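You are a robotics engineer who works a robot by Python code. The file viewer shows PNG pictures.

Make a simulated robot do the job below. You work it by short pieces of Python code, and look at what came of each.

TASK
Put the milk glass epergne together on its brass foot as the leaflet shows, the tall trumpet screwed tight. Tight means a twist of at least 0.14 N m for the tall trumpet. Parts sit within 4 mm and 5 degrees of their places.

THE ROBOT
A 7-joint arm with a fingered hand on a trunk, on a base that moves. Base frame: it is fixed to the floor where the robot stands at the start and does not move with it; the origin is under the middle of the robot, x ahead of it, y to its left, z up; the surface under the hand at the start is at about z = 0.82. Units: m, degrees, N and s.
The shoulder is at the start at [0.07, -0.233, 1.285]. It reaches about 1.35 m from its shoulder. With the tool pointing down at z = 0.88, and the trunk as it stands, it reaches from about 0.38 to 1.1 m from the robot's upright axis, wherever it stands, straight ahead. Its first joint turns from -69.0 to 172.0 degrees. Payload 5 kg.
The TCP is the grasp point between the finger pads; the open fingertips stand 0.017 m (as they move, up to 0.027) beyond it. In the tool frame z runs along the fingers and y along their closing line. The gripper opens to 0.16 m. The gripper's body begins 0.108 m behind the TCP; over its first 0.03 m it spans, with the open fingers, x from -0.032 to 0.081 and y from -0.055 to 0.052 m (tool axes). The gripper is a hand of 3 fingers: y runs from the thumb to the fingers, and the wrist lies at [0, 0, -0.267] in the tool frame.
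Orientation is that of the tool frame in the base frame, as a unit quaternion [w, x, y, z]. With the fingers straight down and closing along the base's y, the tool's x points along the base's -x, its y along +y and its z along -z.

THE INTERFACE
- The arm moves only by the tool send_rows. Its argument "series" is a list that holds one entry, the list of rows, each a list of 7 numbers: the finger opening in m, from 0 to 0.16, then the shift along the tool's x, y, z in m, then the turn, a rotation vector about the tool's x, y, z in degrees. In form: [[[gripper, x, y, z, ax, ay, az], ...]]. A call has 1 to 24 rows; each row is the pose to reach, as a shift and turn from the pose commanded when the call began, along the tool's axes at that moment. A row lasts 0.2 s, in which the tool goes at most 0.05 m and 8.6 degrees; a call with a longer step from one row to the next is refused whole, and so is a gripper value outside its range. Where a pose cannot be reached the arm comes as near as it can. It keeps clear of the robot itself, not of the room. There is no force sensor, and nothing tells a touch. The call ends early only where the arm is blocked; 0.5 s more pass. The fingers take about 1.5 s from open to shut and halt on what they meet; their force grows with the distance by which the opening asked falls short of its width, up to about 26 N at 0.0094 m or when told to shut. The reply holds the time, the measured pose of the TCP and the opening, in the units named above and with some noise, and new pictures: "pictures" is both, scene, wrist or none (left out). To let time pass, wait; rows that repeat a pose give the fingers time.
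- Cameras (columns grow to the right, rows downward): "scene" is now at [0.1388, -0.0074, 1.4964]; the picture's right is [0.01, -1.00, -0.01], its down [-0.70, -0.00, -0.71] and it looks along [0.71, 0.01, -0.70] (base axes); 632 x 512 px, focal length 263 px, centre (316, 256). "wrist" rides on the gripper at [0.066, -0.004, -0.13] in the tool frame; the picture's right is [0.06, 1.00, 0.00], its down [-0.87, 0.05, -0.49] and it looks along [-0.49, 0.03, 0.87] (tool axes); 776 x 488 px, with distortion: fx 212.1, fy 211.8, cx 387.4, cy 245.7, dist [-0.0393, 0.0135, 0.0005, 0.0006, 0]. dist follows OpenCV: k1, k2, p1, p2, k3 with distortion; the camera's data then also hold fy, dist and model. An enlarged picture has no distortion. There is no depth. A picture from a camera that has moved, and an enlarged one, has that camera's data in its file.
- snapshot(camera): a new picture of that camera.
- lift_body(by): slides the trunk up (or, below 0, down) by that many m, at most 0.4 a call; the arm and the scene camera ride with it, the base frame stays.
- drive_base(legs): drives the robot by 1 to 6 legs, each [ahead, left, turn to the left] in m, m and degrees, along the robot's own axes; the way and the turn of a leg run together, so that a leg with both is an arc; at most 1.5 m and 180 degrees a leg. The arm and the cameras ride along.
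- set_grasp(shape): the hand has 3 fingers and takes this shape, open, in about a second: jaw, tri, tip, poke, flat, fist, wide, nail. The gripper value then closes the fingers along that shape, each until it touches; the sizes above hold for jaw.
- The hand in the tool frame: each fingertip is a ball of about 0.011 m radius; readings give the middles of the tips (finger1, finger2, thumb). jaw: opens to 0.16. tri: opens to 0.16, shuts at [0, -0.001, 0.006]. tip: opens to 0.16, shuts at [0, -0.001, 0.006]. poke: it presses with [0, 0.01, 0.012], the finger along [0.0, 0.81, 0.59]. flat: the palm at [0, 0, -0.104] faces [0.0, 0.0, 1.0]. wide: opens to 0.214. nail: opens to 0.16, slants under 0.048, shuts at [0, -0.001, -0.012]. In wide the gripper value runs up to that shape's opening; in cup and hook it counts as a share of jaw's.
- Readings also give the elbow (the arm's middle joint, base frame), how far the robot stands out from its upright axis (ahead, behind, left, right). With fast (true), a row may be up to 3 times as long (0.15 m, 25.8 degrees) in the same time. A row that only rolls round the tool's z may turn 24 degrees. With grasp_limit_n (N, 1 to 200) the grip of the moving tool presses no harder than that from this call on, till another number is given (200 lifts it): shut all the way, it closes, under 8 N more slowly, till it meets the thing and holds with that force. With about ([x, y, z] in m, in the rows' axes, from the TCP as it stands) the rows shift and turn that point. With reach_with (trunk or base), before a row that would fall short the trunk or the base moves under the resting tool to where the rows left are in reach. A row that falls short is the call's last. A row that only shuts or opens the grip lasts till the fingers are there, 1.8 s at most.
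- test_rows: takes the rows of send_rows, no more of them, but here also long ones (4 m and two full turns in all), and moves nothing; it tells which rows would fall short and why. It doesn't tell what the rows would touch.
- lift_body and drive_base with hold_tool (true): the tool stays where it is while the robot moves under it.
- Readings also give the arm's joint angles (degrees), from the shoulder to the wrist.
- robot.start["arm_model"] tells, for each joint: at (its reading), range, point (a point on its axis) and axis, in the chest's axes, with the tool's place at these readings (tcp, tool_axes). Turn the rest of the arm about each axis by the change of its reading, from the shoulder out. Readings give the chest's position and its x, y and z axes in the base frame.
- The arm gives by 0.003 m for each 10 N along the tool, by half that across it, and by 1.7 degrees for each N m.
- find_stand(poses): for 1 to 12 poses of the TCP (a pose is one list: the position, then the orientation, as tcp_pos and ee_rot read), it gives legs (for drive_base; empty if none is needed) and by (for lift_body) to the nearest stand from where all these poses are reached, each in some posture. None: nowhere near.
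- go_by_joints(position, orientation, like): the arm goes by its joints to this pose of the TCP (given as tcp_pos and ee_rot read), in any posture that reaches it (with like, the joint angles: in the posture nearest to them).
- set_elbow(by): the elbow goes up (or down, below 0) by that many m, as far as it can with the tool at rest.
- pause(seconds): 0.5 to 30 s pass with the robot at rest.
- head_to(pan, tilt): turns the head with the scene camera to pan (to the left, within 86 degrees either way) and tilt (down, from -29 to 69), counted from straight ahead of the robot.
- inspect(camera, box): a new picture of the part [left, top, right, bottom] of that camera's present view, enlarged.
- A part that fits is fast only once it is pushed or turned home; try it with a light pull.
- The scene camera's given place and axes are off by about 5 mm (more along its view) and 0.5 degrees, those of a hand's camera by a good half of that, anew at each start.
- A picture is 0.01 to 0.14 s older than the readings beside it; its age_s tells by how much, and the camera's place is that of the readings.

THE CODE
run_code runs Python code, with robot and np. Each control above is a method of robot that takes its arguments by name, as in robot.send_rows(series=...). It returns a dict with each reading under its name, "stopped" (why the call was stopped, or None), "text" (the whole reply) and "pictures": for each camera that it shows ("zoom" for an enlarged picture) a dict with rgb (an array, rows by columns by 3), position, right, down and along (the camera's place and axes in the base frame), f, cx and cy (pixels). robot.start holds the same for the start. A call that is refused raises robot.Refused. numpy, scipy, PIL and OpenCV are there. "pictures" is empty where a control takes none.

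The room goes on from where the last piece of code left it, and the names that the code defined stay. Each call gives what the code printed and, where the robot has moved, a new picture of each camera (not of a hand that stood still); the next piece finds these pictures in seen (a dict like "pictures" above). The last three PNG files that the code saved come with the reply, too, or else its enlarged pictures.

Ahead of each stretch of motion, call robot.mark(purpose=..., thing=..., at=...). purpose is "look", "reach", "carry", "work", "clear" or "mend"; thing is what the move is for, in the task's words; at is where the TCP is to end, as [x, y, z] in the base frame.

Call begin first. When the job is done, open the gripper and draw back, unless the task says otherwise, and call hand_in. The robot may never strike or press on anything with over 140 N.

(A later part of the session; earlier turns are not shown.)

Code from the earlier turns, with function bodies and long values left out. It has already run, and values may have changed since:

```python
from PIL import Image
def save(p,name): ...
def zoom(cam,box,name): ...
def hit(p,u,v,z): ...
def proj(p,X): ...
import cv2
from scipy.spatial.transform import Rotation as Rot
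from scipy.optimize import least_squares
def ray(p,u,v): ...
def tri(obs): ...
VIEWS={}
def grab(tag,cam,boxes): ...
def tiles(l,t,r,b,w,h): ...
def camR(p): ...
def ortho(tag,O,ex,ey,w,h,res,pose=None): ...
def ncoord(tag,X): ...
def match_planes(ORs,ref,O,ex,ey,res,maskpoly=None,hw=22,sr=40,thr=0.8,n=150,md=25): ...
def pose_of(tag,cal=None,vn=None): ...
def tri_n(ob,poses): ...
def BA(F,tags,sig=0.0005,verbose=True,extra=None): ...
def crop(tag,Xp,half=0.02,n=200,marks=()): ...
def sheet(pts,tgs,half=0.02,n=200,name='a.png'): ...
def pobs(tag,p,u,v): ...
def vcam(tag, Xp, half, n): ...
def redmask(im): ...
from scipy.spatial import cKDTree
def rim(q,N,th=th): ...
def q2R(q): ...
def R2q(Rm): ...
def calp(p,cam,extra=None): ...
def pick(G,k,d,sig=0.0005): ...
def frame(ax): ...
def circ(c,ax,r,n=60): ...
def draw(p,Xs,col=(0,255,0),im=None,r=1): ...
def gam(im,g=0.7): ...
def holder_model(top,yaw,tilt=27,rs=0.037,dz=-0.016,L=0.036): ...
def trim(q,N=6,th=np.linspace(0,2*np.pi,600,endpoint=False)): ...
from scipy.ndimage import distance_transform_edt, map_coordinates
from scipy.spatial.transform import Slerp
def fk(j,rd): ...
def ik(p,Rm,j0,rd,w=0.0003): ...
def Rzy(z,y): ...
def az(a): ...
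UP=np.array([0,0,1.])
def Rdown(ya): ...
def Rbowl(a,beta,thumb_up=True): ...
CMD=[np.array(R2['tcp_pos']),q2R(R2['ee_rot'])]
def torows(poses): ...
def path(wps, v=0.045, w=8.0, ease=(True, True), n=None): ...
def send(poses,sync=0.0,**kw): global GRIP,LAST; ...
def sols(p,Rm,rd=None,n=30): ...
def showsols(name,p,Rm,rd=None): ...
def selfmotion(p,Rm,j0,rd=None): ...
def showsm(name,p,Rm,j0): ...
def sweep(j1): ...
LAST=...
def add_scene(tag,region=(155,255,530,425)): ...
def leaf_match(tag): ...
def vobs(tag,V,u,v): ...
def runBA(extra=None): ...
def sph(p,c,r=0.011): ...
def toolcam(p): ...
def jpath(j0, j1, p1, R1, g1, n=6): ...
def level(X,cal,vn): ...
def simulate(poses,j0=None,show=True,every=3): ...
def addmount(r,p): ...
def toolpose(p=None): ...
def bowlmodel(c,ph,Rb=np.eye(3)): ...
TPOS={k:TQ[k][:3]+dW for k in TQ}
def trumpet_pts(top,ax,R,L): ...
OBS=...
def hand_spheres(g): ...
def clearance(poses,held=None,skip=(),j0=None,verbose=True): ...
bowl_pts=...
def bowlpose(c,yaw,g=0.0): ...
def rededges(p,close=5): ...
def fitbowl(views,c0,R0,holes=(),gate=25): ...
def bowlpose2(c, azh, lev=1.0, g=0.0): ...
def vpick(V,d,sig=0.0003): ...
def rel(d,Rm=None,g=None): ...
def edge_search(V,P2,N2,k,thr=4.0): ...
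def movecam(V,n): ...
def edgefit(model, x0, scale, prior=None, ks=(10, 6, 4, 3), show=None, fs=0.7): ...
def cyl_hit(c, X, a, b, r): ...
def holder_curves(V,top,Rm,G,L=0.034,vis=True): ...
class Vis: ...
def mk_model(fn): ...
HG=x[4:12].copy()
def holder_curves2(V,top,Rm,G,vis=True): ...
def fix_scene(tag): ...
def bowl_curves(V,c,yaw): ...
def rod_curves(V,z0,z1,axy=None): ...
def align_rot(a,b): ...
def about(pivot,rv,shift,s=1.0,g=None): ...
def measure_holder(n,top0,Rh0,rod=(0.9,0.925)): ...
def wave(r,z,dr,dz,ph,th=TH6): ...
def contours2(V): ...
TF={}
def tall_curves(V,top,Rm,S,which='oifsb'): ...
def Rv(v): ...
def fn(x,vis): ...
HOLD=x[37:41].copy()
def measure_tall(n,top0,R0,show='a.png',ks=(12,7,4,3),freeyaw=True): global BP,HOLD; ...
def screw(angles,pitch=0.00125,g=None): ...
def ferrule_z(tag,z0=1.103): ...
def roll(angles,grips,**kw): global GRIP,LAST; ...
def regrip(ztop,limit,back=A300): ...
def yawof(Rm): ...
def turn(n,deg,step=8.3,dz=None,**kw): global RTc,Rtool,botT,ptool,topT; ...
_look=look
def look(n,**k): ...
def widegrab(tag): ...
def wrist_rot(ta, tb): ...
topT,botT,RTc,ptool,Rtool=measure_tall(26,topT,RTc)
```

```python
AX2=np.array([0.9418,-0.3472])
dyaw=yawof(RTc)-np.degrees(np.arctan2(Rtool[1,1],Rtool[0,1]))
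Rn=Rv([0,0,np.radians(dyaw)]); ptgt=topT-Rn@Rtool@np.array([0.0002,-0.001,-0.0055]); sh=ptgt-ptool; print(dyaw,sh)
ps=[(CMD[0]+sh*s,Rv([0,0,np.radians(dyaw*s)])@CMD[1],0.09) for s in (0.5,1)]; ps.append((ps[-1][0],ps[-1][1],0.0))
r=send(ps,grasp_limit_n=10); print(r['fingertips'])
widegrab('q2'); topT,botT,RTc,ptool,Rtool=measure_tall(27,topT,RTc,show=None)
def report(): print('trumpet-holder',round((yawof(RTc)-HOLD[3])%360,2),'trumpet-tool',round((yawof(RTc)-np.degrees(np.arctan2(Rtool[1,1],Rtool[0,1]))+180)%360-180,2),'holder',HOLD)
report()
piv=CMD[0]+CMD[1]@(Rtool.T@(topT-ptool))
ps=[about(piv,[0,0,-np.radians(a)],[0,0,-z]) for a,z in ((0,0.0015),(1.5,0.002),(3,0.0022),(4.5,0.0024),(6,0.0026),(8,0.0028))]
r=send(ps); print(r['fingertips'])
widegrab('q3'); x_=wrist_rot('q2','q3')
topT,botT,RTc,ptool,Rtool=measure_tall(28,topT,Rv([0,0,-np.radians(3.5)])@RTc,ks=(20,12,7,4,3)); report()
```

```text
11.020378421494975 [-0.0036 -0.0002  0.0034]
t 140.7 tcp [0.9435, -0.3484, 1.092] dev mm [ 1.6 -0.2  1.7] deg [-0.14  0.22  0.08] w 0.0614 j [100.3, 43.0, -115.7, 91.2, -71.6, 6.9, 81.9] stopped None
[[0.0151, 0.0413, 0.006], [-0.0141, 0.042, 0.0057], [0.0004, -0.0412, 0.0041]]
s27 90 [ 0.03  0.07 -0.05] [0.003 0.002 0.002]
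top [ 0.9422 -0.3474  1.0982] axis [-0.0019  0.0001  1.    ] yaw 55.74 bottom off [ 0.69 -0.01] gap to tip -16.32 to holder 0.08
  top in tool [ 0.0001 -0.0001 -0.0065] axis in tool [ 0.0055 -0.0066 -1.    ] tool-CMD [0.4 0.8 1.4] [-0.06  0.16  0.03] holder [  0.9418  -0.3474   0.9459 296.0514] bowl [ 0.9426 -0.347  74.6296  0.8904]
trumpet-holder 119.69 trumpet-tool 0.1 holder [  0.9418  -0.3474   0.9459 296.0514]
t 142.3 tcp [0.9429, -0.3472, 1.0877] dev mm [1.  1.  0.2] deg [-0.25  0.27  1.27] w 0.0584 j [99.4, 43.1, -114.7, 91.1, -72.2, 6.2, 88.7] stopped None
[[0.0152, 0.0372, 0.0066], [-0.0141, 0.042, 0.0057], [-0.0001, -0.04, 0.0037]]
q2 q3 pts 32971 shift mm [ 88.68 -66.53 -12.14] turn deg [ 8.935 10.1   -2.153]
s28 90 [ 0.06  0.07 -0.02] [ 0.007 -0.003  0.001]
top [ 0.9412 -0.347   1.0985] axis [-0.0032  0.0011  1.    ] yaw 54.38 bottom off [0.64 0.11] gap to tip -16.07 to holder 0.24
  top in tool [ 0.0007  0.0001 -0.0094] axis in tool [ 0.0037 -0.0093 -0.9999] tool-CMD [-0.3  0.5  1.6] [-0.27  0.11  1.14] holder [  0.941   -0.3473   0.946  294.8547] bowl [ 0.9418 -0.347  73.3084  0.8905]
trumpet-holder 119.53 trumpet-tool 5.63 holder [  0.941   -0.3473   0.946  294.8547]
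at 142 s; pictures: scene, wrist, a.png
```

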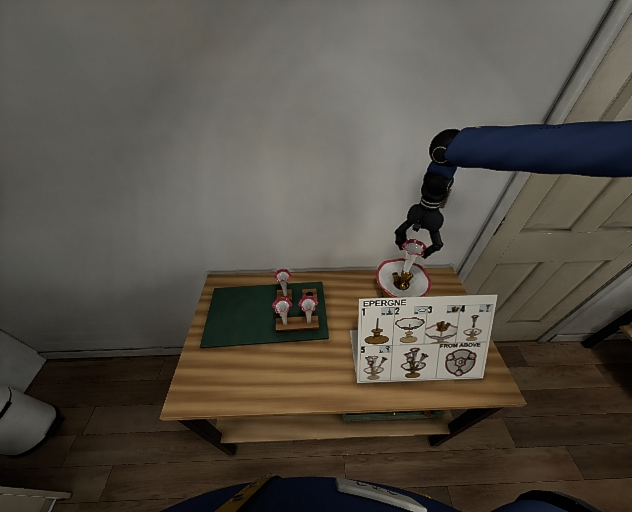

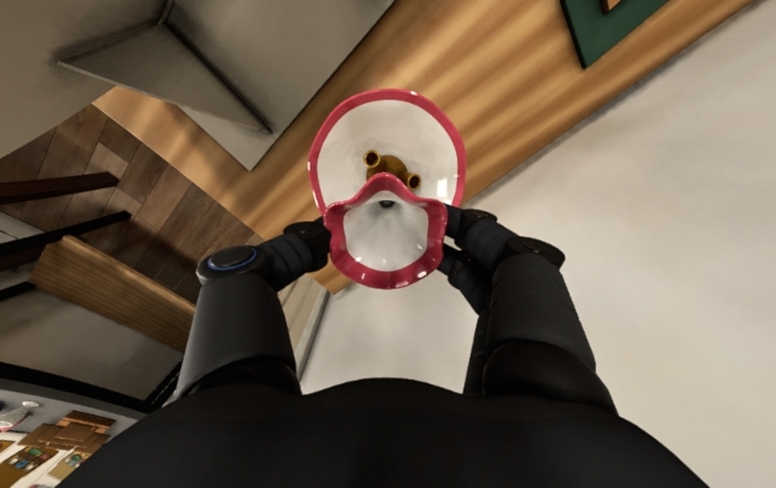

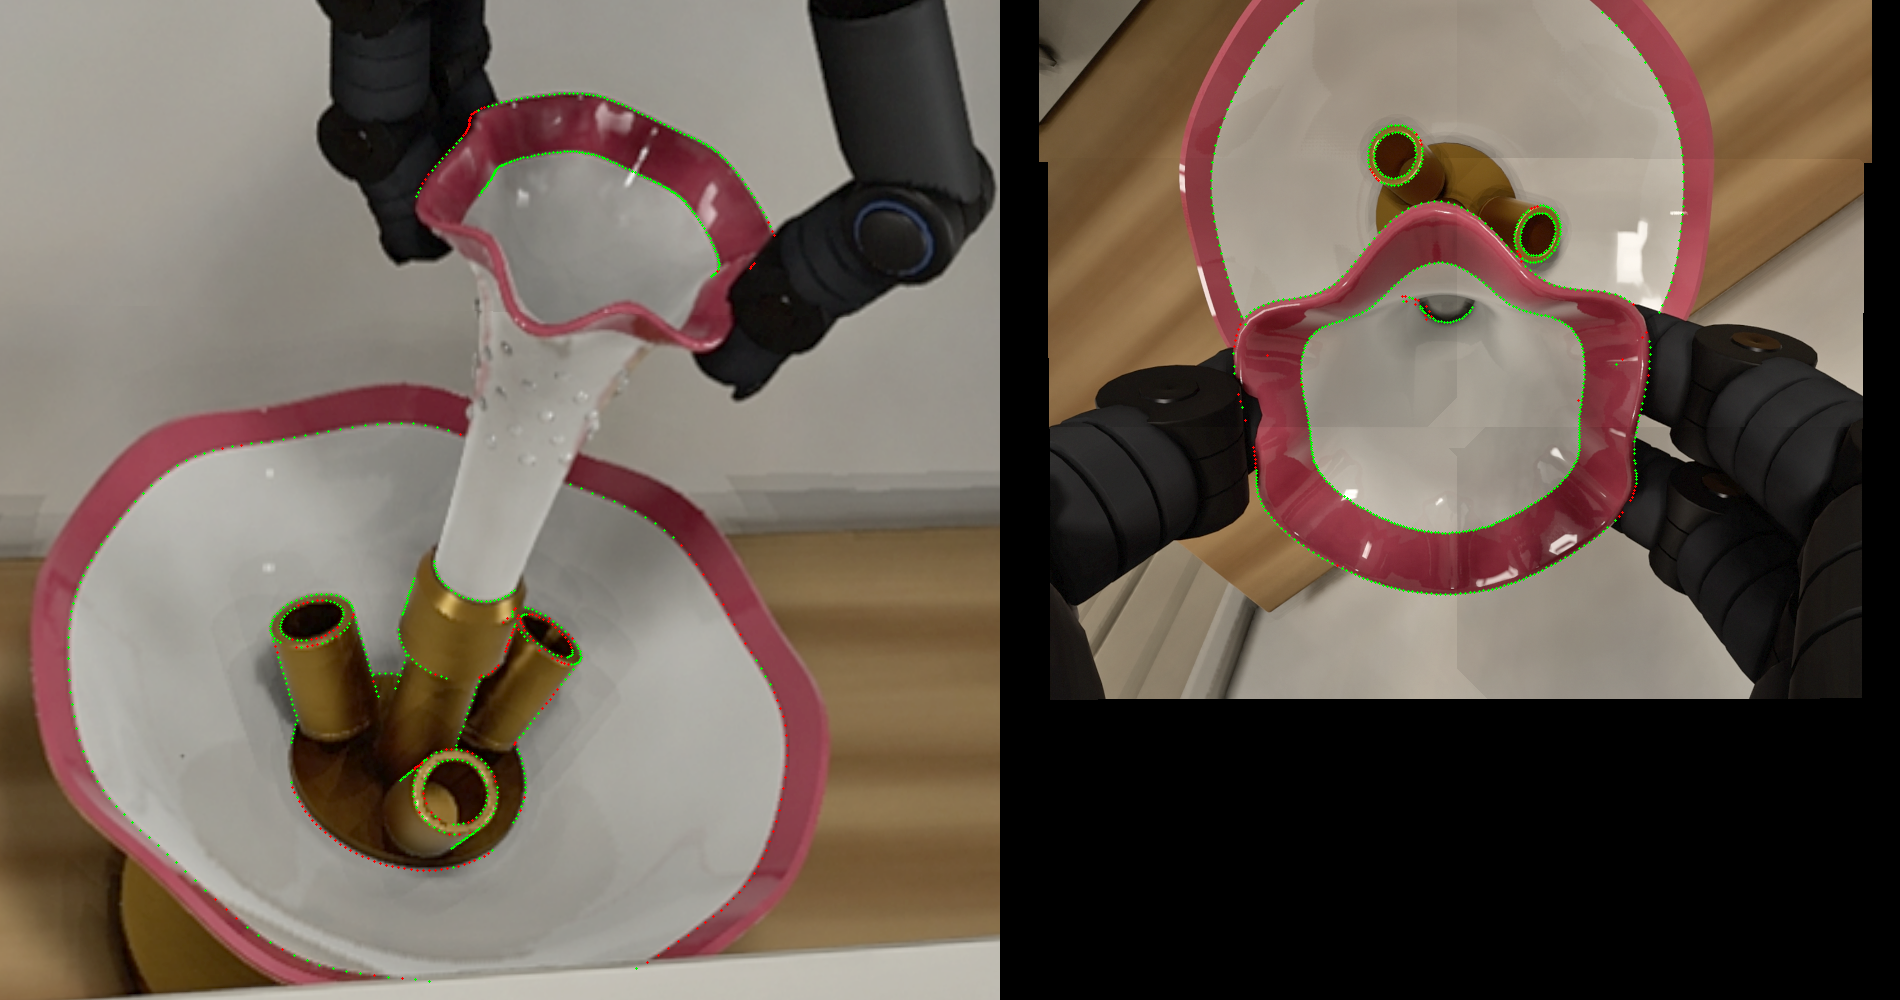

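```python
HC=np.array([HOLD[0],HOLD[1],0.946]); HYF=HOLD[3]
OBS['tall']=np.vstack([circ(np.array([*HC[:2],1.0985+z]),UP,r_,48) for r_,z in ((0.037,0.005),(0.044,-0.003),(0.034,-0.01),(0.026,-0.02),(0.02,-0.04),(0.016,-0.06),(0.013,-0.09),(0.012,-0.12),(0.0145,-0.14))])
OBS['holder']=np.vstack(holder_model(HC,HYF,27.5,L=0.034)); OBS['bowl']=np.array([*HC[:2],0.891])+bowl_pts; OBS.pop('rod',None)
def socket(k,HC=None,yaw=None):
    HC=globals()['HC'] if HC is None else HC; e=az((HYF if yaw is None else yaw)+120*k); t=np.radians(HG[2])
    return HC+e*HG[0]+UP*HG[1], e*np.sin(t)+UP*np.cos(t), e
LS=0.145
def handpose(k,psi,delta,out=0.0,depth=0.031):
    c,ax,e=socket(k); top=c+ax*(LS-depth+out); tg=np.cross(UP,e)
    y=Rv(ax*np.radians(psi))@tg; z=Rv(y*np.radians(delta))@(-ax); Rm=Rzy(z,y)
    return top+z*0.004,Rm
def static_clear(p,Rm,g,names):
    S=hand_spheres(g); A=np.c_[p+S[:,:3]@Rm.T,S[:,3]]; d={n:(TREES[n].query(A[:,:3])[0]-A[:,3]).min() for n in names}
    d['wall']=(1.087-0.044*A[:,1]-A[:,0]-A[:,3]).min(); return d
TREES={k:cKDTree(v) for k,v in OBS.items()}
for k in range(3):
    res_=[]
    for psi in range(-180,180,15):
        for delta in range(-25,26,5):
            ds=[static_clear(*handpose(k,psi,delta,o),g,['tall','leaf','switch']) for o,g in ((0,0.074),(0.045,0.05))]
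            d={n:min(x[n] for x in ds) for n in ds[0]}; p,Rm=handpose(k,psi,delta)
            res_.append((min(d.values()),psi,delta,{n:round(v*1000) for n,v in d.items()},round(np.degrees(np.arctan2(Rm[1,1],Rm[0,1]))%360)))
    print('socket',k,(HYF+120*k)%360)
    for ad in (0,10,15,20,25):
        b=sorted([x for x in res_ if abs(x[2])==ad],key=lambda x:-x[0])[:3]
        for x in b: print('   ',x[1:])
```

```text
socket 0 294.85466587318916
    (-180, 0, {'tall': 50, 'leaf': 171, 'switch': 19, 'wall': 13}, 205)
    (-165, 0, {'tall': 53, 'leaf': 175, 'switch': 22, 'wall': 13}, 218)
    (-150, 0, {'tall': 39, 'leaf': 183, 'switch': 22, 'wall': 13}, 232)
    (-165, 10, {'tall': 46, 'leaf': 169, 'switch': 37, 'wall': 39}, 218)
    (-150, 10, {'tall': 32, 'leaf': 175, 'switch': 33, 'wall': 39}, 232)
    (-45, 10, {'tall': 32, 'leaf': 174, 'switch': 34, 'wall': 33}, 343)
    (-165, 15, {'tall': 41, 'leaf': 167, 'switch': 44, 'wall': 53}, 218)
    (-45, 15, {'tall': 34, 'leaf': 172, 'switch': 38, 'wall': 43}, 343)
    (-180, 15, {'tall': 42, 'leaf': 166, 'switch': 33, 'wall': 37}, 205)
    (-165, 20, {'tall': 37, 'leaf': 164, 'switch': 49, 'wall': 60}, 218)
    (-180, 20, {'tall': 37, 'leaf': 164, 'switch': 38, 'wall': 46}, 205)
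    (0, -20, {'tall': 37, 'leaf': 170, 'switch': 36, 'wall': 46}, 25)
    (-30, 25, {'tall': 41, 'leaf': 170, 'switch': 38, 'wall': 36}, 358)
    (-45, 25, {'tall': 32, 'leaf': 168, 'switch': 49, 'wall': 51}, 343)
    (-165, 25, {'tall': 32, 'leaf': 162, 'switch': 53, 'wall': 66}, 218)
socket 1 54.85466587318916
    (-180, 0, {'tall': 50, 'leaf': 209, 'switch': 104, 'wall': -41}, 325)
    (-165, 0, {'tall': 53, 'leaf': 202, 'switch': 111, 'wall': -41}, 338)
    (-150, 0, {'tall': 39, 'leaf': 199, 'switch': 115, 'wall': -41}, 352)
    (-45, -10, {'tall': 19, 'leaf': 194, 'switch': 110, 'wall': 3}, 103)
    (-60, -10, {'tall': 8, 'leaf': 190, 'switch': 119, 'wall': 3}, 88)
    (-75, -10, {'tall': 2, 'leaf': 191, 'switch': 131, 'wall': 2}, 72)
    (-30, -15, {'tall': 27, 'leaf': 191, 'switch': 105, 'wall': 16}, 118)
    (-45, -15, {'tall': 15, 'leaf': 181, 'switch': 112, 'wall': 15}, 103)
    (-15, -15, {'tall': 41, 'leaf': 196, 'switch': 102, 'wall': 11}, 131)
    (-15, -20, {'tall': 37, 'leaf': 193, 'switch': 101, 'wall': 27}, 131)
    (-30, -20, {'tall': 23, 'leaf': 180, 'switch': 105, 'wall': 28}, 118)
    (165, 20, {'tall': 23, 'leaf': 205, 'switch': 99, 'wall': 16}, 311)
    (-15, -25, {'tall': 32, 'leaf': 185, 'switch': 100, 'wall': 37}, 131)
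    (0, -25, {'tall': 32, 'leaf': 186, 'switch': 94, 'wall': 26}, 145)
    (-180, 25, {'tall': 32, 'leaf': 196, 'switch': 93, 'wall': 26}, 325)
socket 2 174.8546658731891
    (30, 0, {'tall': 24, 'leaf': 23, 'switch': 219, 'wall': 207}, 292)
    (-15, 0, {'tall': 53, 'leaf': 21, 'switch': 224, 'wall': 216}, 251)
    (15, 0, {'tall': 38, 'leaf': 21, 'switch': 228, 'wall': 217}, 278)
    (0, -10, {'tall': 47, 'leaf': 41, 'switch': 198, 'wall': 203}, 265)
    (15, -10, {'tall': 31, 'leaf': 42, 'switch': 205, 'wall': 203}, 278)
    (-15, -10, {'tall': 46, 'leaf': 31, 'switch': 199, 'wall': 209}, 251)
    (0, -15, {'tall': 42, 'leaf': 47, 'switch': 186, 'wall': 191}, 265)
    (-15, -15, {'tall': 41, 'leaf': 35, 'switch': 187, 'wall': 197}, 251)
    (-165, 15, {'tall': 41, 'leaf': 32, 'switch': 210, 'wall': 208}, 98)
    (-165, 20, {'tall': 37, 'leaf': 43, 'switch': 198, 'wall': 195}, 98)
    (-15, -20, {'tall': 37, 'leaf': 39, 'switch': 175, 'wall': 185}, 251)
    (0, -20, {'tall': 37, 'leaf': 52, 'switch': 174, 'wall': 178}, 265)
    (-165, 25, {'tall': 32, 'leaf': 54, 'switch': 187, 'wall': 182}, 98)
    (-15, -25, {'tall': 32, 'leaf': 43, 'switch': 163, 'wall': 174}, 251)
    (0, -25, {'tall': 32, 'leaf': 55, 'switch': 162, 'wall': 167}, 265)
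at 142 s; pictures: none, as the robot has not moved
```

```python
p0,R0=CMD[0].copy(),CMD[1].copy()
robot.mark(purpose='clear',thing='tall trumpet',at=[float(v) for v in p0+UP*0.045])
r=send([(p0,R0,0.096)]+[(p0+UP*s,R0,0.096) for s in (0.008,0.025,0.045)])
topT,botT,RTc,ptool,Rtool=measure_tall(29,topT,RTc,show='a.png'); report()
CMD[0]=CMD[0]+0.8*(np.array([1.0,0.6,2.2])/1000); CMD[1]=Rv(np.radians([-0.15,0.1,0.15]))@CMD[1]
def rackpose(k,yaz,delta):
    y=az(yaz); z=Rv(y*np.radians(delta))@(-UP); return TPOS[k]+z*0.004,Rzy(z,y)
pS,RS=rackpose('BL',125,-21); sl=Slerp([0,1],Rot.from_matrix([CMD[1],RS]))
W=[(np.array([0.935,-0.25,1.155]),sl(0.2).as_matrix(),0.09),(np.array([0.915,-0.02,1.11]),sl(0.75).as_matrix(),0.08),(pS-RS[:,2]*0.06+[0,-0.01,0],sl(0.98).as_matrix(),0.078),(pS-RS[:,2]*0.042,RS,0.078)]
ps=path(W,v=0.042,w=7); j=clearance(ps); t=robot.test_rows(series=[torows(ps+[(pS,RS,0.078)])])['text']; print(t)
clearance([(pS,RS,0.078)],j0=j)
```

```text
t 144.6 tcp [0.9441, -0.3473, 1.1347] dev mm [2.2 0.9 2.2] deg [-0.27 -0.09  0.44] w 0.0948 j [105.1, 42.9, -118.2, 92.7, -72.1, 9.8, 90.6] stopped None
s29 90 [-0.04  0.07 -0.11] [ 0.003  0.003 -0.002]
top [ 0.9412 -0.3471  1.0984] axis [-0.0025  0.0008  1.    ] yaw 54.45 bottom off [0.61 0.1 ] gap to tip -16.16 to holder 0.17
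  top in tool [0.001  0.0005 0.0368] axis in tool [-0.0003 -0.0059 -1.    ] tool-CMD [-0.1  0.2  2.7] [-0.25 -0.15  0.41] holder [  0.941   -0.3473   0.946  294.9448] bowl [ 0.9417 -0.3469 73.9533  0.8903]
trumpet-holder 119.5 trumpet-tool 6.42 holder [  0.941   -0.3473   0.946  294.9448]
rows 15 max dj 4.2 err 0.0 end j [  95.   13. -119.   98.  -47.  -15.   48.] | hand-tall 20@0, hand-BL 22@14, hand-FL 53@13, hand-wall 77@0
every row is in reach
fingertips at the last pose, as now bent (base frame): [[0.873, 0.169, 0.959], [0.895, 0.186, 0.968], [0.952, 0.081, 0.965]]
rows 1 max dj 4.3 err 0.0 end j [  92.   11. -121.   94.  -45.  -16.   45.] | hand-BL 4@0, hand-FL 48@0, hand-FR 77@0
at 145 s; pictures: scene, wrist, a.png
```

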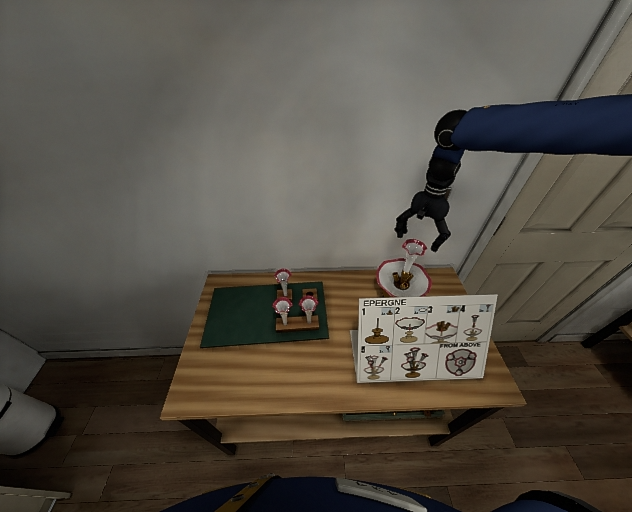

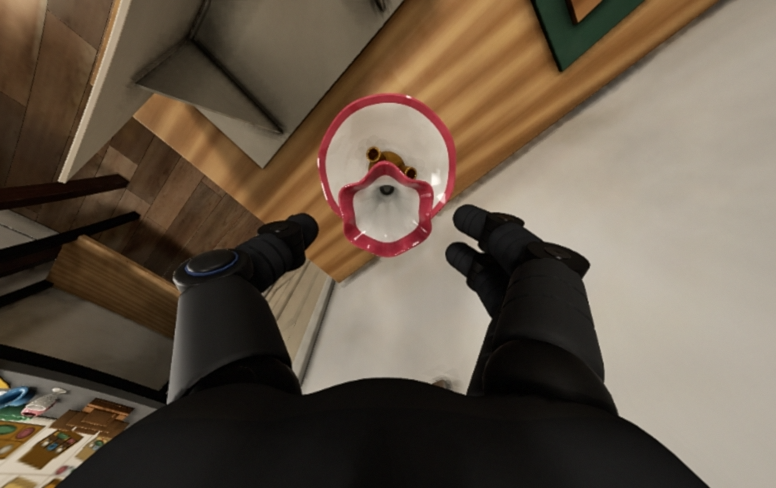

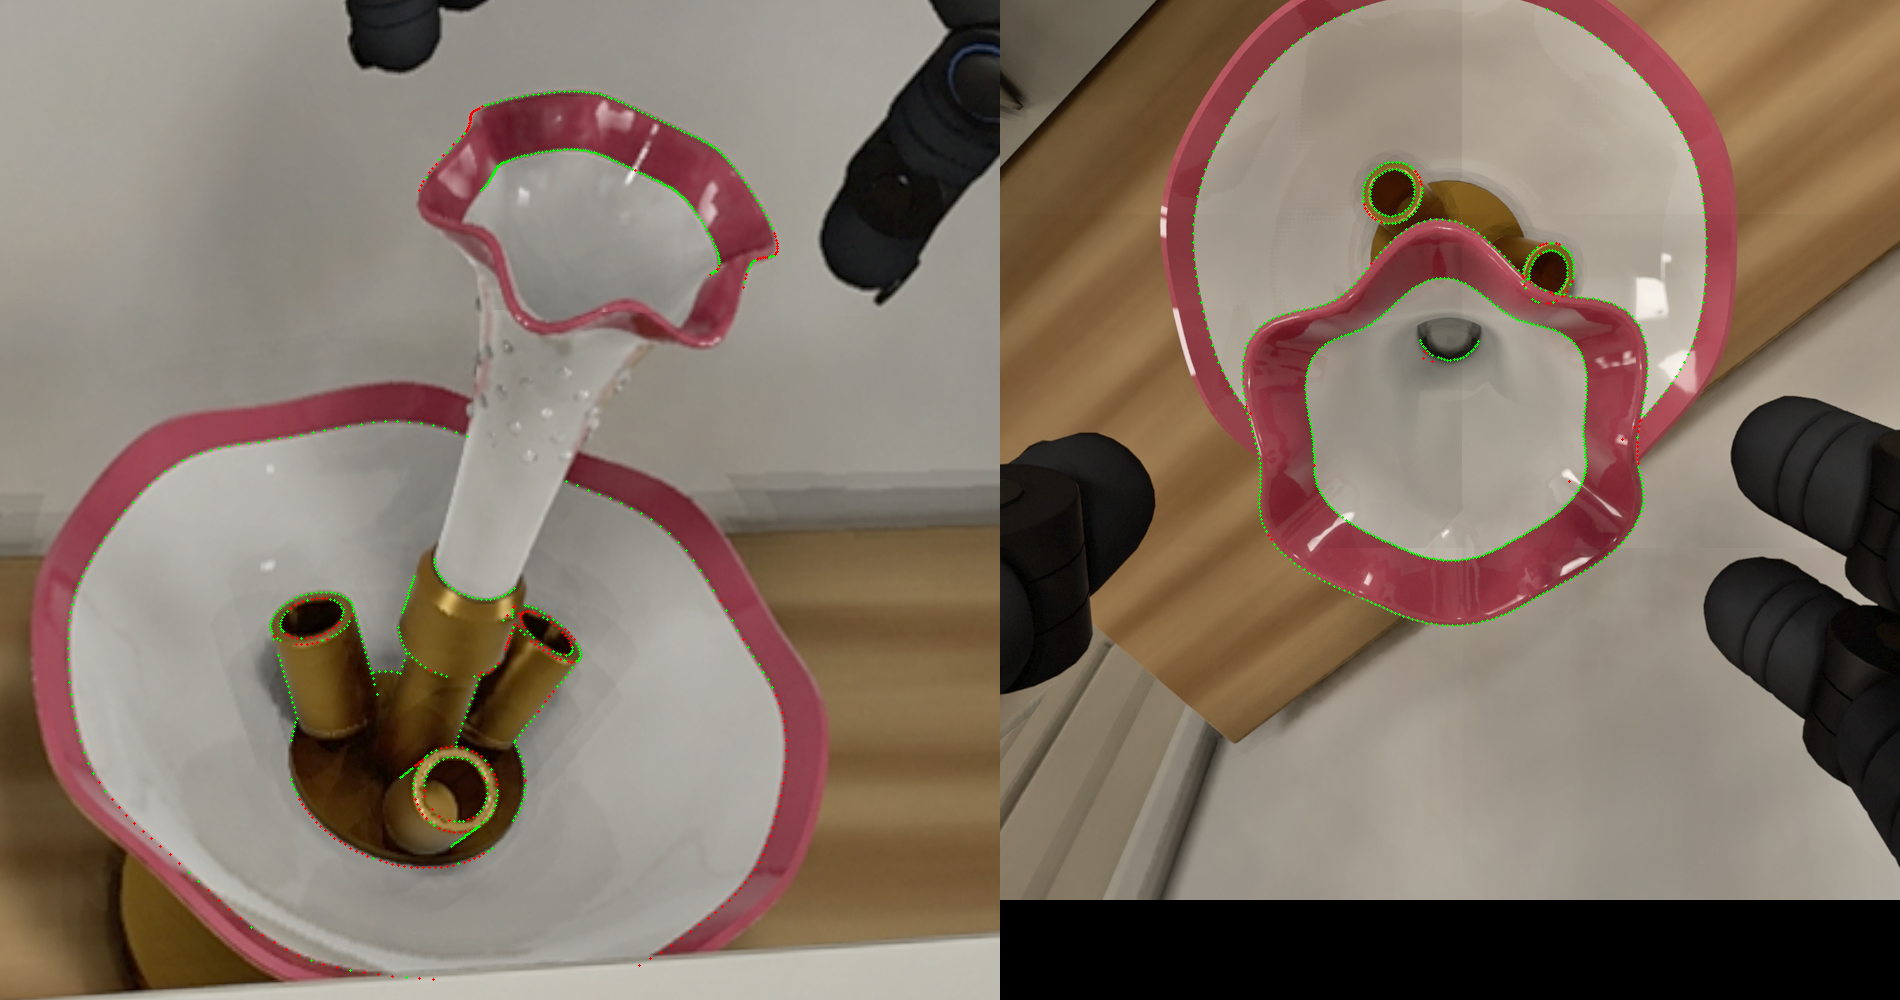

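```python
robot.mark(purpose='reach',thing='side trumpet',at=[float(v) for v in pS])
r=send(ps); tp_,Rt_,pc=toolpose(); print(tp_-CMD[0],pc-CMD[0])
grab('w30','wrist',tiles(240,20,560,330,129,81)); add_scene('s30',(240,225,530,390)); fix_scene('s30')
q=TF['BL']; zc=zoom('wrist',[250,70,530,300],'c.png'); zcc=calp(zc,'wrist')
mod=[wave(q[3],0,q[4],q[5],q[6])[::2]+q[:3],wave(q[7],q[8],q[9],q[10],q[6])[::2]+q[:3]]
Image.fromarray(draw(zcc,mod,im=gam(zc['rgb']))).save('c.png')
```

```text
t 148.2 tcp [0.9034, 0.1184, 1.01] dev mm [ 0.4 -0.7  0.4] deg [-0.24  0.    0.14] w 0.0786 j [94.7, 12.3, -119.3, 98.5, -47.9, -15.6, 48.0] stopped None
[-0.001  -0.0007  0.0001] [-0.0025 -0.0007 -0.0003]
s30 90 [0.05 0.09 0.04] [ 0.006  0.004 -0.001]
at 148 s; pictures: scene, wrist, c.png
```

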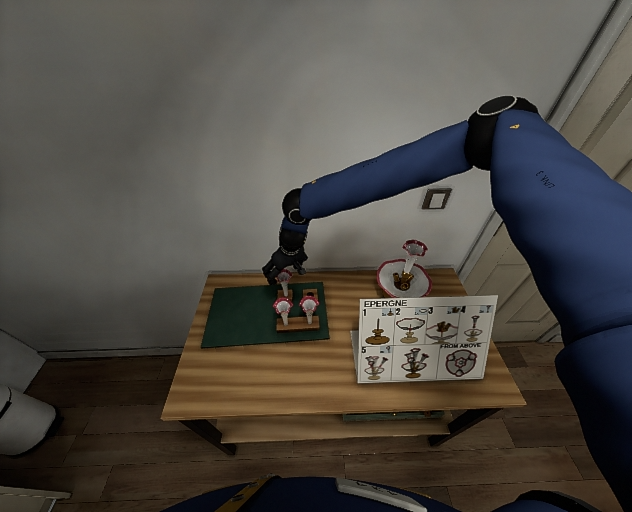

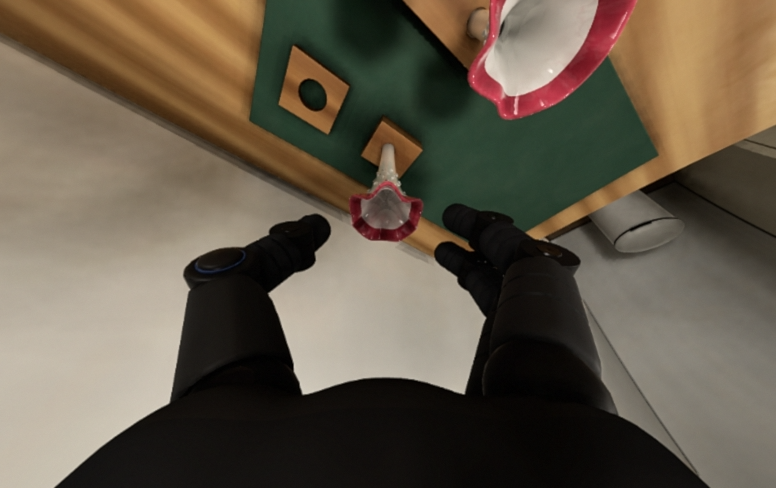

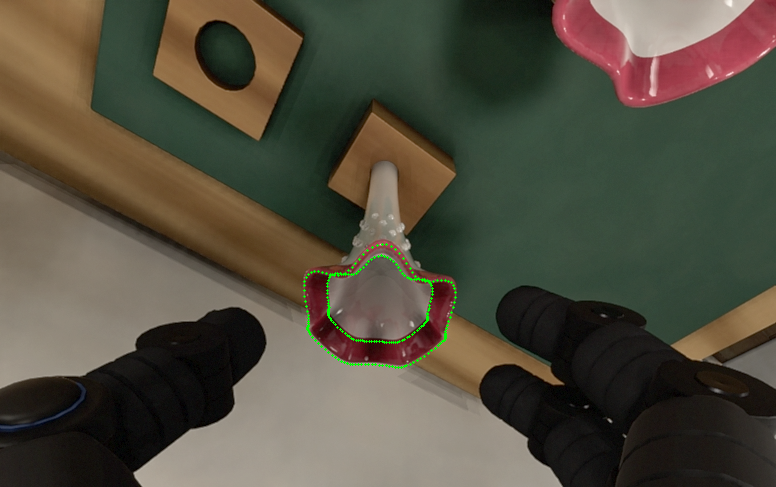

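```python
CMD[0]=CMD[0]+0.6*(tp_-CMD[0]); pS=TPOS['BL']+RS[:,2]*0.0075
r=send([(pS-RS[:,2]*s,RS,0.078) for s in (0.038,0.024,0.011,0.003,0)]+[(pS,RS,0.0)],grasp_limit_n=12); print(r['fingertips'])
tp_,Rt_,pc=toolpose()
zc=zoom('wrist',[250,70,530,300],'c.png'); zcc=calp(zc,'wrist')
Image.fromarray(draw(zcc,mod,im=gam(zc['rgb']))).save('c.png')
zs_=zoom('scene',[245,235,330,310],'b.png'); zsc=calp(zs_,'scene'); Image.fromarray(draw(zsc,mod,im=gam(zs_['rgb']),r=0)).save('b.png')
```

```text
t 151.1 tcp [0.9172, 0.1297, 0.9671] dev mm [ 0.8  1.2 -0. ] deg [-0.24  0.    0.14] w 0.0472 j [91.2, 10.6, -120.0, 93.7, -45.9, -16.2, 45.2] stopped None
[[0.0155, 0.0308, 0.0061], [-0.0151, 0.0354, 0.0068], [-0.0006, -0.0383, 0.0054]]
at 151 s; pictures: scene, wrist, c.png, b.png
```

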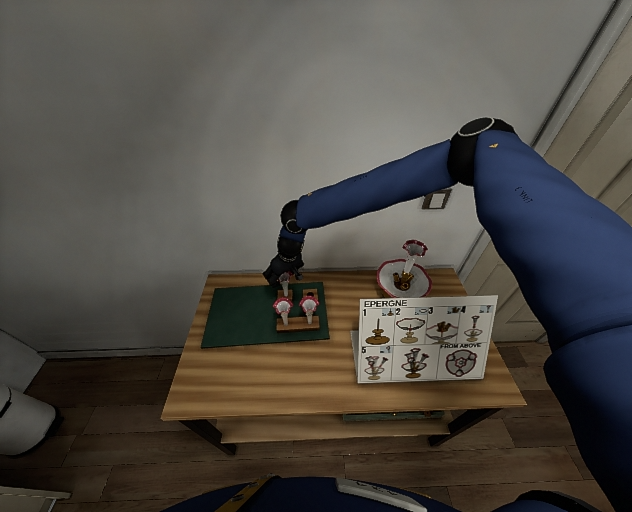

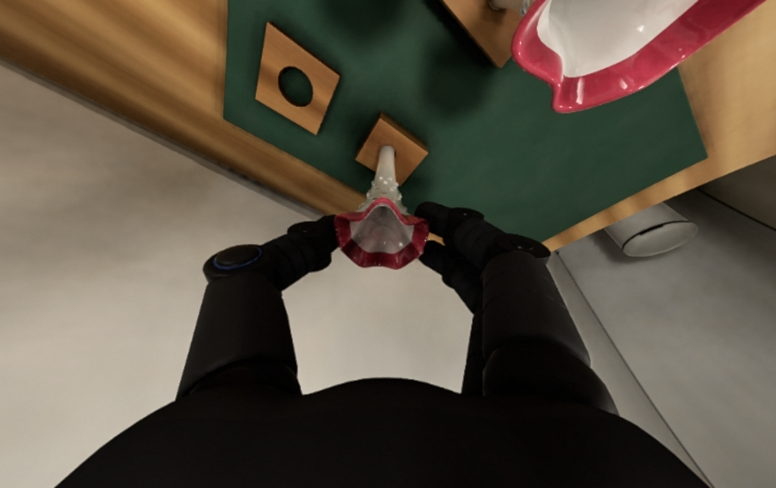

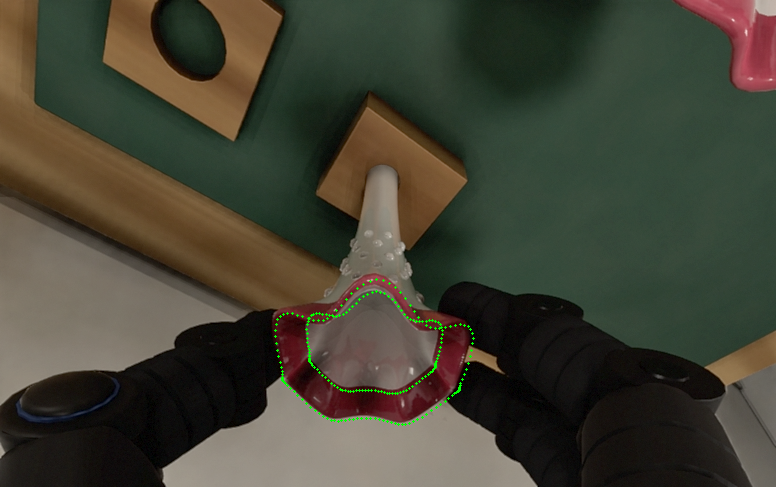

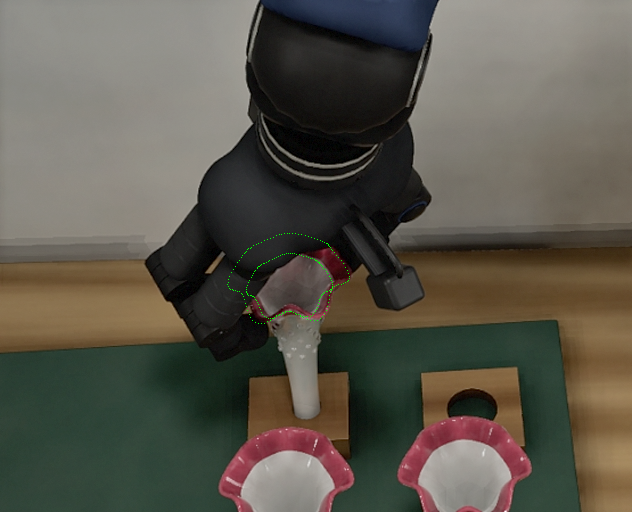

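```python
TOPS_T=Rt_.T@(TPOS['BL']-tp_); RS_T=Rt_.T@Rot.from_euler('z',5,degrees=True).as_matrix(); print(TOPS_T)
robot.mark(purpose='carry',thing='side trumpet',at=[float(v) for v in handpose(1,-15,-21)[0]])
p0=CMD[0].copy()
r=send([(p0+d,RS,0) for d in np.array([[0,0,0.004],[0,0,0.012],[0,0,0.024],[0,-0.001,0.04],[0,-0.006,0.055],[0,-0.012,0.063]])]); print(r['fingertips']); del OBS['BL']
tp_,Rt_,pc=toolpose()
grab('w31','wrist',tiles(290,90,480,300,129,81)); add_scene('s31',(235,215,530,390)); fix_scene('s31')
topS=tp_+Rt_@TOPS_T; RSc=Rt_@RS_T
Vs=vcam('s31',topS-UP*0.07,0.085,800); Vw=vcam('w31',topS-UP*0.05,0.075,800)
q=TF['BL']; SS=np.array([q[3],q[4],q[5],q[7],q[8],q[9],q[10],0.0078,0.0092,0.145])
def side_curves(V,top,Rm,S,which='oisb',dmax=0.141):
    ax=Rm[:,2]; out=[]; c=V['position']; h=c-top; h-=ax*(h@ax); h/=np.linalg.norm(h)
    Co=top+wave(S[0],0,S[1],S[2],0)@Rm.T; Ci=top+wave(S[3],S[4],S[5],S[6],0)@Rm.T
    steep=((c-top)@ax/np.linalg.norm(c-top))>0.85
    if 'o' in which: out.append((V,Co,None if steep else ((Co-top)@h<0.3*S[0])))
    if 'i' in which: out.append((V,Ci,None if steep else ((Ci-top)@h<0.0)))
    if 's' in which:
        n=np.cross(ax,h); d=np.linspace(0.088,dmax,36); rr=np.interp(d,[0.088,0.113,0.145],[S[8],S[7],S[7]])
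        for sg in (1,-1): out.append((V,top+sg*n*rr[:,None]-d[:,None]*ax,None))
    if 'b' in which: C=circ(top-ax*S[9],ax,S[7]-0.0006,50); out.append((V,C,(C-top)@h>0.3*S[7]))
    return out
Image.fromarray(np.hstack([draw(V,[c for _,c,_ in side_curves(V,topS,RSc,SS)],im=gam(V['rgb']),r=0) for V in (Vs,Vw)])).save('a.png')
```

```text
[-0.     -0.0014 -0.008 ]
t 152.9 tcp [0.9172, 0.1174, 1.0298] dev mm [ 0.8  0.9 -0.3] deg [-0.11 -0.05  0.12] w 0.0334 j [95.6, 12.8, -118.2, 97.8, -48.8, -14.1, 47.3] stopped None
[[0.0143, 0.0249, 0.0065], [-0.0151, 0.0216, 0.0039], [0.0, -0.0277, 0.0043]]
s31 90 [ 0.09  0.1  -0.02] [ 0.006  0.009 -0.001]
at 153 s; pictures: scene, wrist, a.png
```

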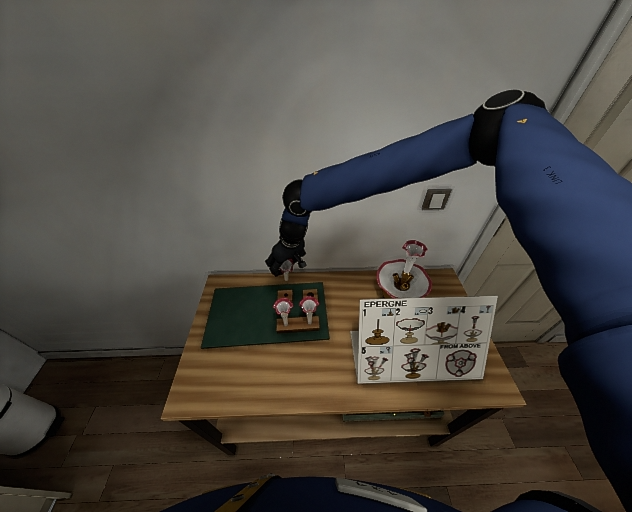

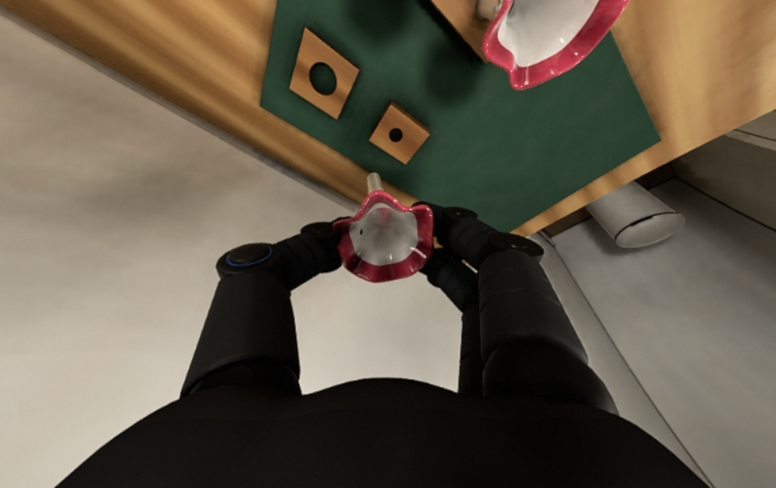

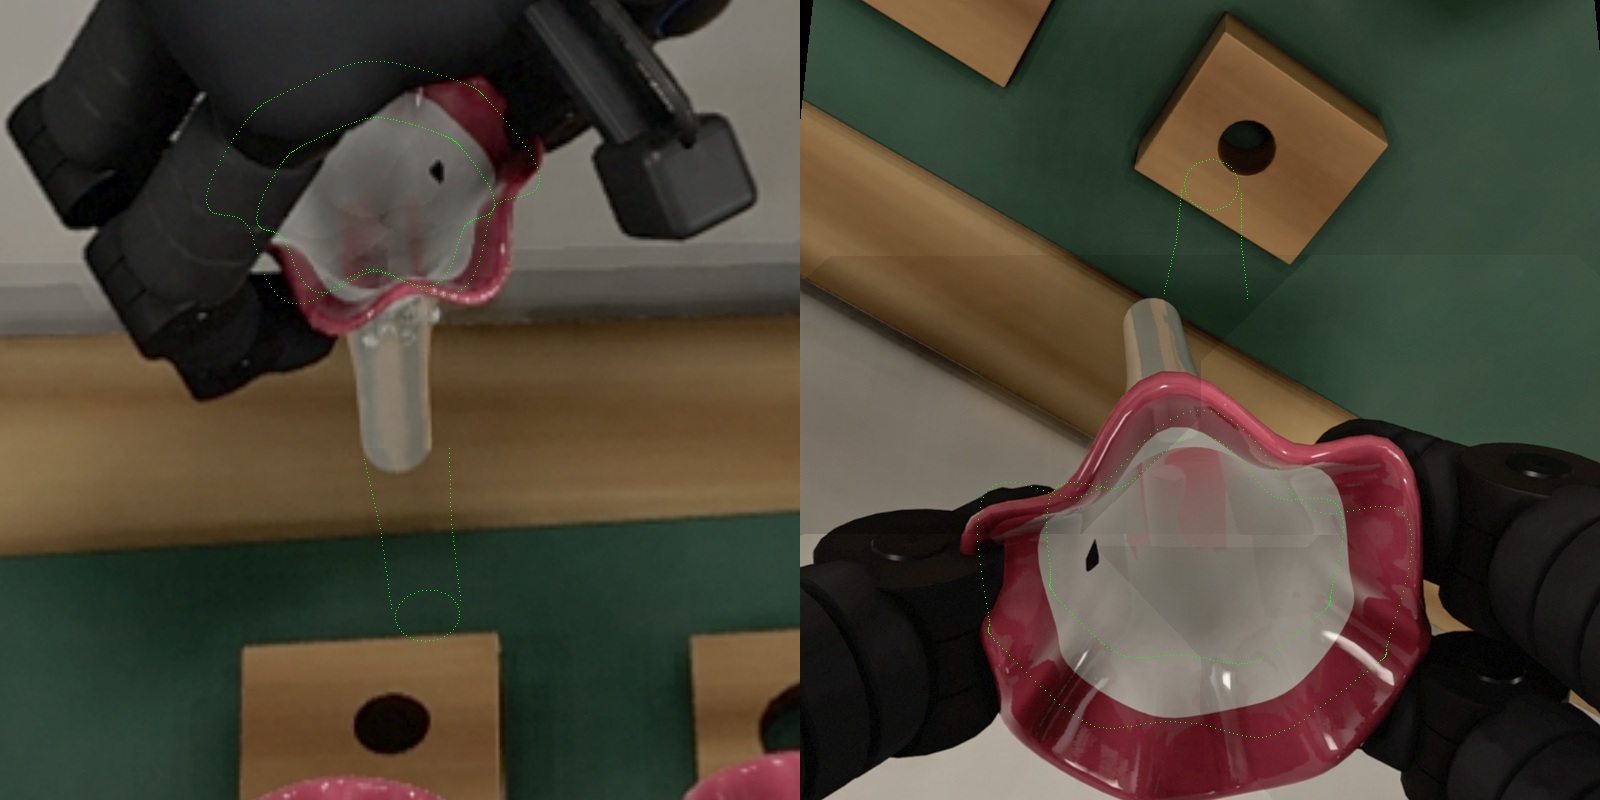

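```python
for V in (Vs,Vw): edge_search(V,np.zeros((2,2)),np.ones((2,2)),3); V['dark']=70
tip0,er=tri([(Vs,395,440),(Vw,350,322)]); print(tip0,er)
top0,er=tri([(Vs,378,190),(Vw,395,590)]); print(top0,er,np.linalg.norm(top0-tip0))
def fit_side(Vs,Vw,top0,R0,freeshape=False,extra=None,show='a.png',ks=(20,12,7,4,3),ws='oisb',ww='oisb',dmax=0.141):
    def fn(x,vis):
        S=SS.copy()
        if freeshape: S[7:10]=x[12:15]
        Rm=Rv(x[3:6])@R0; W_=movecam(Vw,x[6:12])
        return side_curves(Vs,x[:3],Rm,S,ws,dmax)+side_curves(W_,x[:3],Rm,S,ww,dmax)
    sc=[.001]*3+[.01]*3+[.001]*3+[.002]*3+[.001]*3
    x,sd=edgefit(lambda x:fn(x,True),np.r_[top0,np.zeros(9),SS[7:10]],sc,prior=lambda x:np.r_[x[6:9]/0.0008,x[9:12]/0.0013,(x[12:15]-SS[7:10])/[0.001,0.001,0.001]],show=show,ks=ks)
    return x,sd,Rv(x[3:6])@R0
ax0=(top0-tip0)/np.linalg.norm(top0-tip0); best=None
R0=Rv(ax0*np.radians(8))@Rv(align_rot(RSc[:,2],ax0))@RSc
x,sd,RSc2=fit_side(Vs,Vw,top0,R0,True)
print('top',x[:3],'axis',RSc2[:,2],'shape',x[12:15],sd[12:15]*1000,'cam',x[6:9]*1000)
print('top in tool',Rt_.T@(x[:3]-tp_),'axis in tool',Rt_.T@RSc2[:,2])
```

```text
[0.9509 0.1232 0.9096] [0.0007 0.0007]
[0.9107 0.1128 1.0376] [0.0001 0.0001] 0.13459378216667978
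top [0.908  0.1124 1.0449] axis [-0.3074 -0.0775  0.9484] shape [0.0079 0.0085 0.1447] [0.0478 0.1147 0.6247] cam [-0.4741  0.4028  0.4683]
top in tool [ 0.0035  0.0005 -0.0172] axis in tool [-0.0629  0.1118 -0.9917]
at 153 s; pictures: a.png
```

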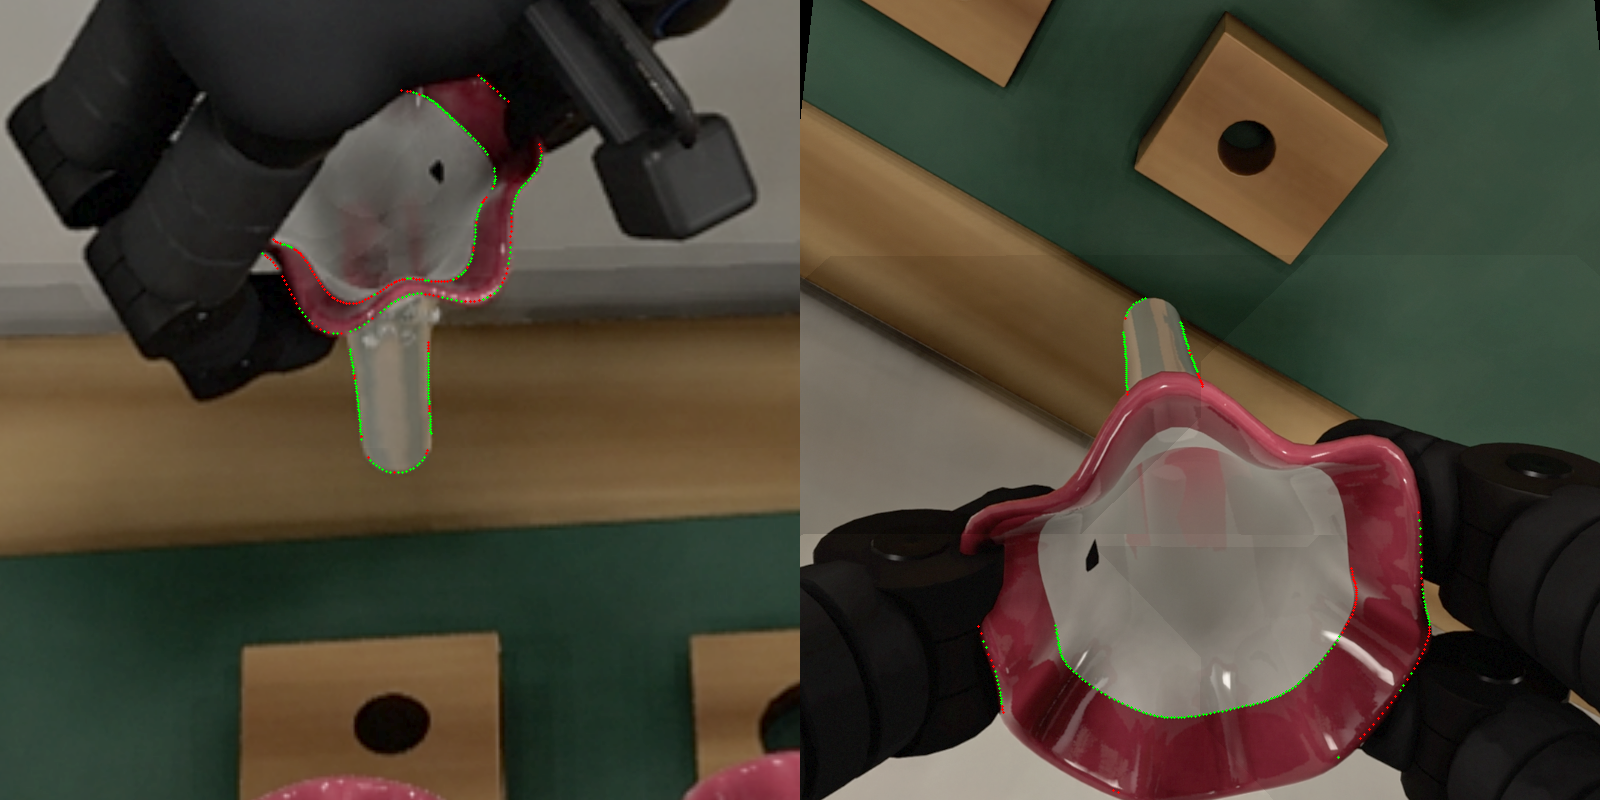

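```python
SS[7:10]=[0.0079,0.0086,0.145]; topS=x[:3].copy(); RSc=RSc2
TOPS_T=Rt_.T@(topS-tp_); RS_T=Rt_.T@RSc
zw_=zoom('scene',[255,175,335,255],'a.png'); zwc=calp(zw_,'scene'); pj=fk(np.array(LAST['joint angles']),LAST)[2]
Image.fromarray(draw(zwc,[sph(zwc,pj[4],0.045),sph(zwc,pj[5],0.045)],im=gam(zw_['rgb']))).save('a.png')
def toolfor(k,roll,out,TOP_T=None,R_T=None,depth=0.031):
    TOP_T=TOPS_T if TOP_T is None else TOP_T; R_T=RS_T if R_T is None else R_T
    c,ax,e=socket(k); top=c+ax*(LS-depth+out); tg=np.cross(UP,e)
    a=R_T[:,2]; yb=np.array([0,1.,0])-a*a[1]; yb/=np.linalg.norm(yb); yw=Rv(ax*np.radians(roll))@tg
    Rm=np.c_[np.cross(yw,ax),yw,ax]@np.c_[np.cross(yb,a),yb,a].T
    return top-Rm@TOP_T,Rm
def fullclear(p,Rm,g,j0,names):
    S=hand_spheres(g).copy(); S[-1,3]=0.046; A=np.c_[p+S[:,:3]@Rm.T,S[:,3]]
    j,er=ik(p,Rm,j0,LAST); pj=fk(j,LAST)[2]
    A=np.vstack([A,[[*(pj[3]*(1-s)+pj[4]*s),0.048] for s in np.linspace(0,1,10)]])
    d={n:(TREES[n].query(A[:,:3])[0]-A[:,3]).min() for n in names}; d['wall']=(1.087-0.044*A[:,1]-A[:,0]-A[:,3]).min()
    return d,j,er
TREES={k:cKDTree(v) for k,v in OBS.items()}
for k in range(3):
    print('socket',k)
    for roll in range(-180,180,20):
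        p,Rm=toolfor(k,roll,0); ya=np.degrees(np.arctan2(Rm[1,1],Rm[0,1]))%360; j7=(137-ya+180)%360-180
        ds=[fullclear(*toolfor(k,roll,o),g,np.array([100,38,-125,90,-60,8,j7]),['tall','leaf','switch']) for o,g in ((0,0.072),(0.04,0.035))]
        d={n:round(min(x[0][n] for x in ds)*1000) for n in ds[0][0]}
        if min(d.values())>(-15 if k==1 else 15): print('  ',roll,round(ya),d,ds[1][1].round(0),round(ds[1][2],3))
```

```text
socket 0
   -40 346 {'tall': 28, 'leaf': 169, 'switch': 34, 'wall': 50} [  98.   44. -126.   69.  -58.   37.  134.] 0.0
   -20 4 {'tall': 49, 'leaf': 167, 'switch': 34, 'wall': 51} [  97.   46. -126.   69.  -56.   37.  115.] 0.0
   0 22 {'tall': 50, 'leaf': 173, 'switch': 37, 'wall': 51} [  97.   46. -125.   69.  -54.   39.   96.] 0.0
   20 40 {'tall': 34, 'leaf': 185, 'switch': 40, 'wall': 53} [  96.   46. -126.   68.  -53.   41.   76.] 0.0
   40 59 {'tall': 17, 'leaf': 175, 'switch': 37, 'wall': 41} [  96.   46. -126.   66.  -52.   45.   55.] 0.0
socket 1
   -180 328 {'tall': 43, 'leaf': 202, 'switch': 110, 'wall': -6} [  97.    8. -137.   62.  -84.   19.  171.] 0.0
   -160 346 {'tall': 46, 'leaf': 193, 'switch': 117, 'wall': 1} [  97.   11. -134.   65.  -83.   15.  152.] 0.0
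   -140 4 {'tall': 26, 'leaf': 191, 'switch': 120, 'wall': 7} [  98.   13. -133.   67.  -81.   15.  133.] 0.0
   -120 23 {'tall': 8, 'leaf': 196, 'switch': 110, 'wall': 9} [  98.   14. -132.   68.  -79.   15.  114.] 0.0
   -100 44 {'tall': -4, 'leaf': 208, 'switch': 108, 'wall': 6} [  98.   15. -131.   68.  -78.   16.   93.] 0.0
   -80 65 {'tall': -3, 'leaf': 202, 'switch': 113, 'wall': -1} [  98.   16. -130.   67.  -78.   17.   72.] 0.0
   -60 86 {'tall': 9, 'leaf': 203, 'switch': 108, 'wall': -10} [  98.   16. -130.   65.  -79.   20.   51.] 0.0
socket 2
   -40 226 {'tall': 28, 'leaf': 17, 'switch': 217, 'wall': 198} [ 103.   52. -127.  119.  -56.  -26.  -73.] 0.0
   -20 244 {'tall': 49, 'leaf': 22, 'switch': 211, 'wall': 210} [ 103.   50. -128.  119.  -58.  -28.  -90.] 0.0
at 153 s; pictures: a.png
```

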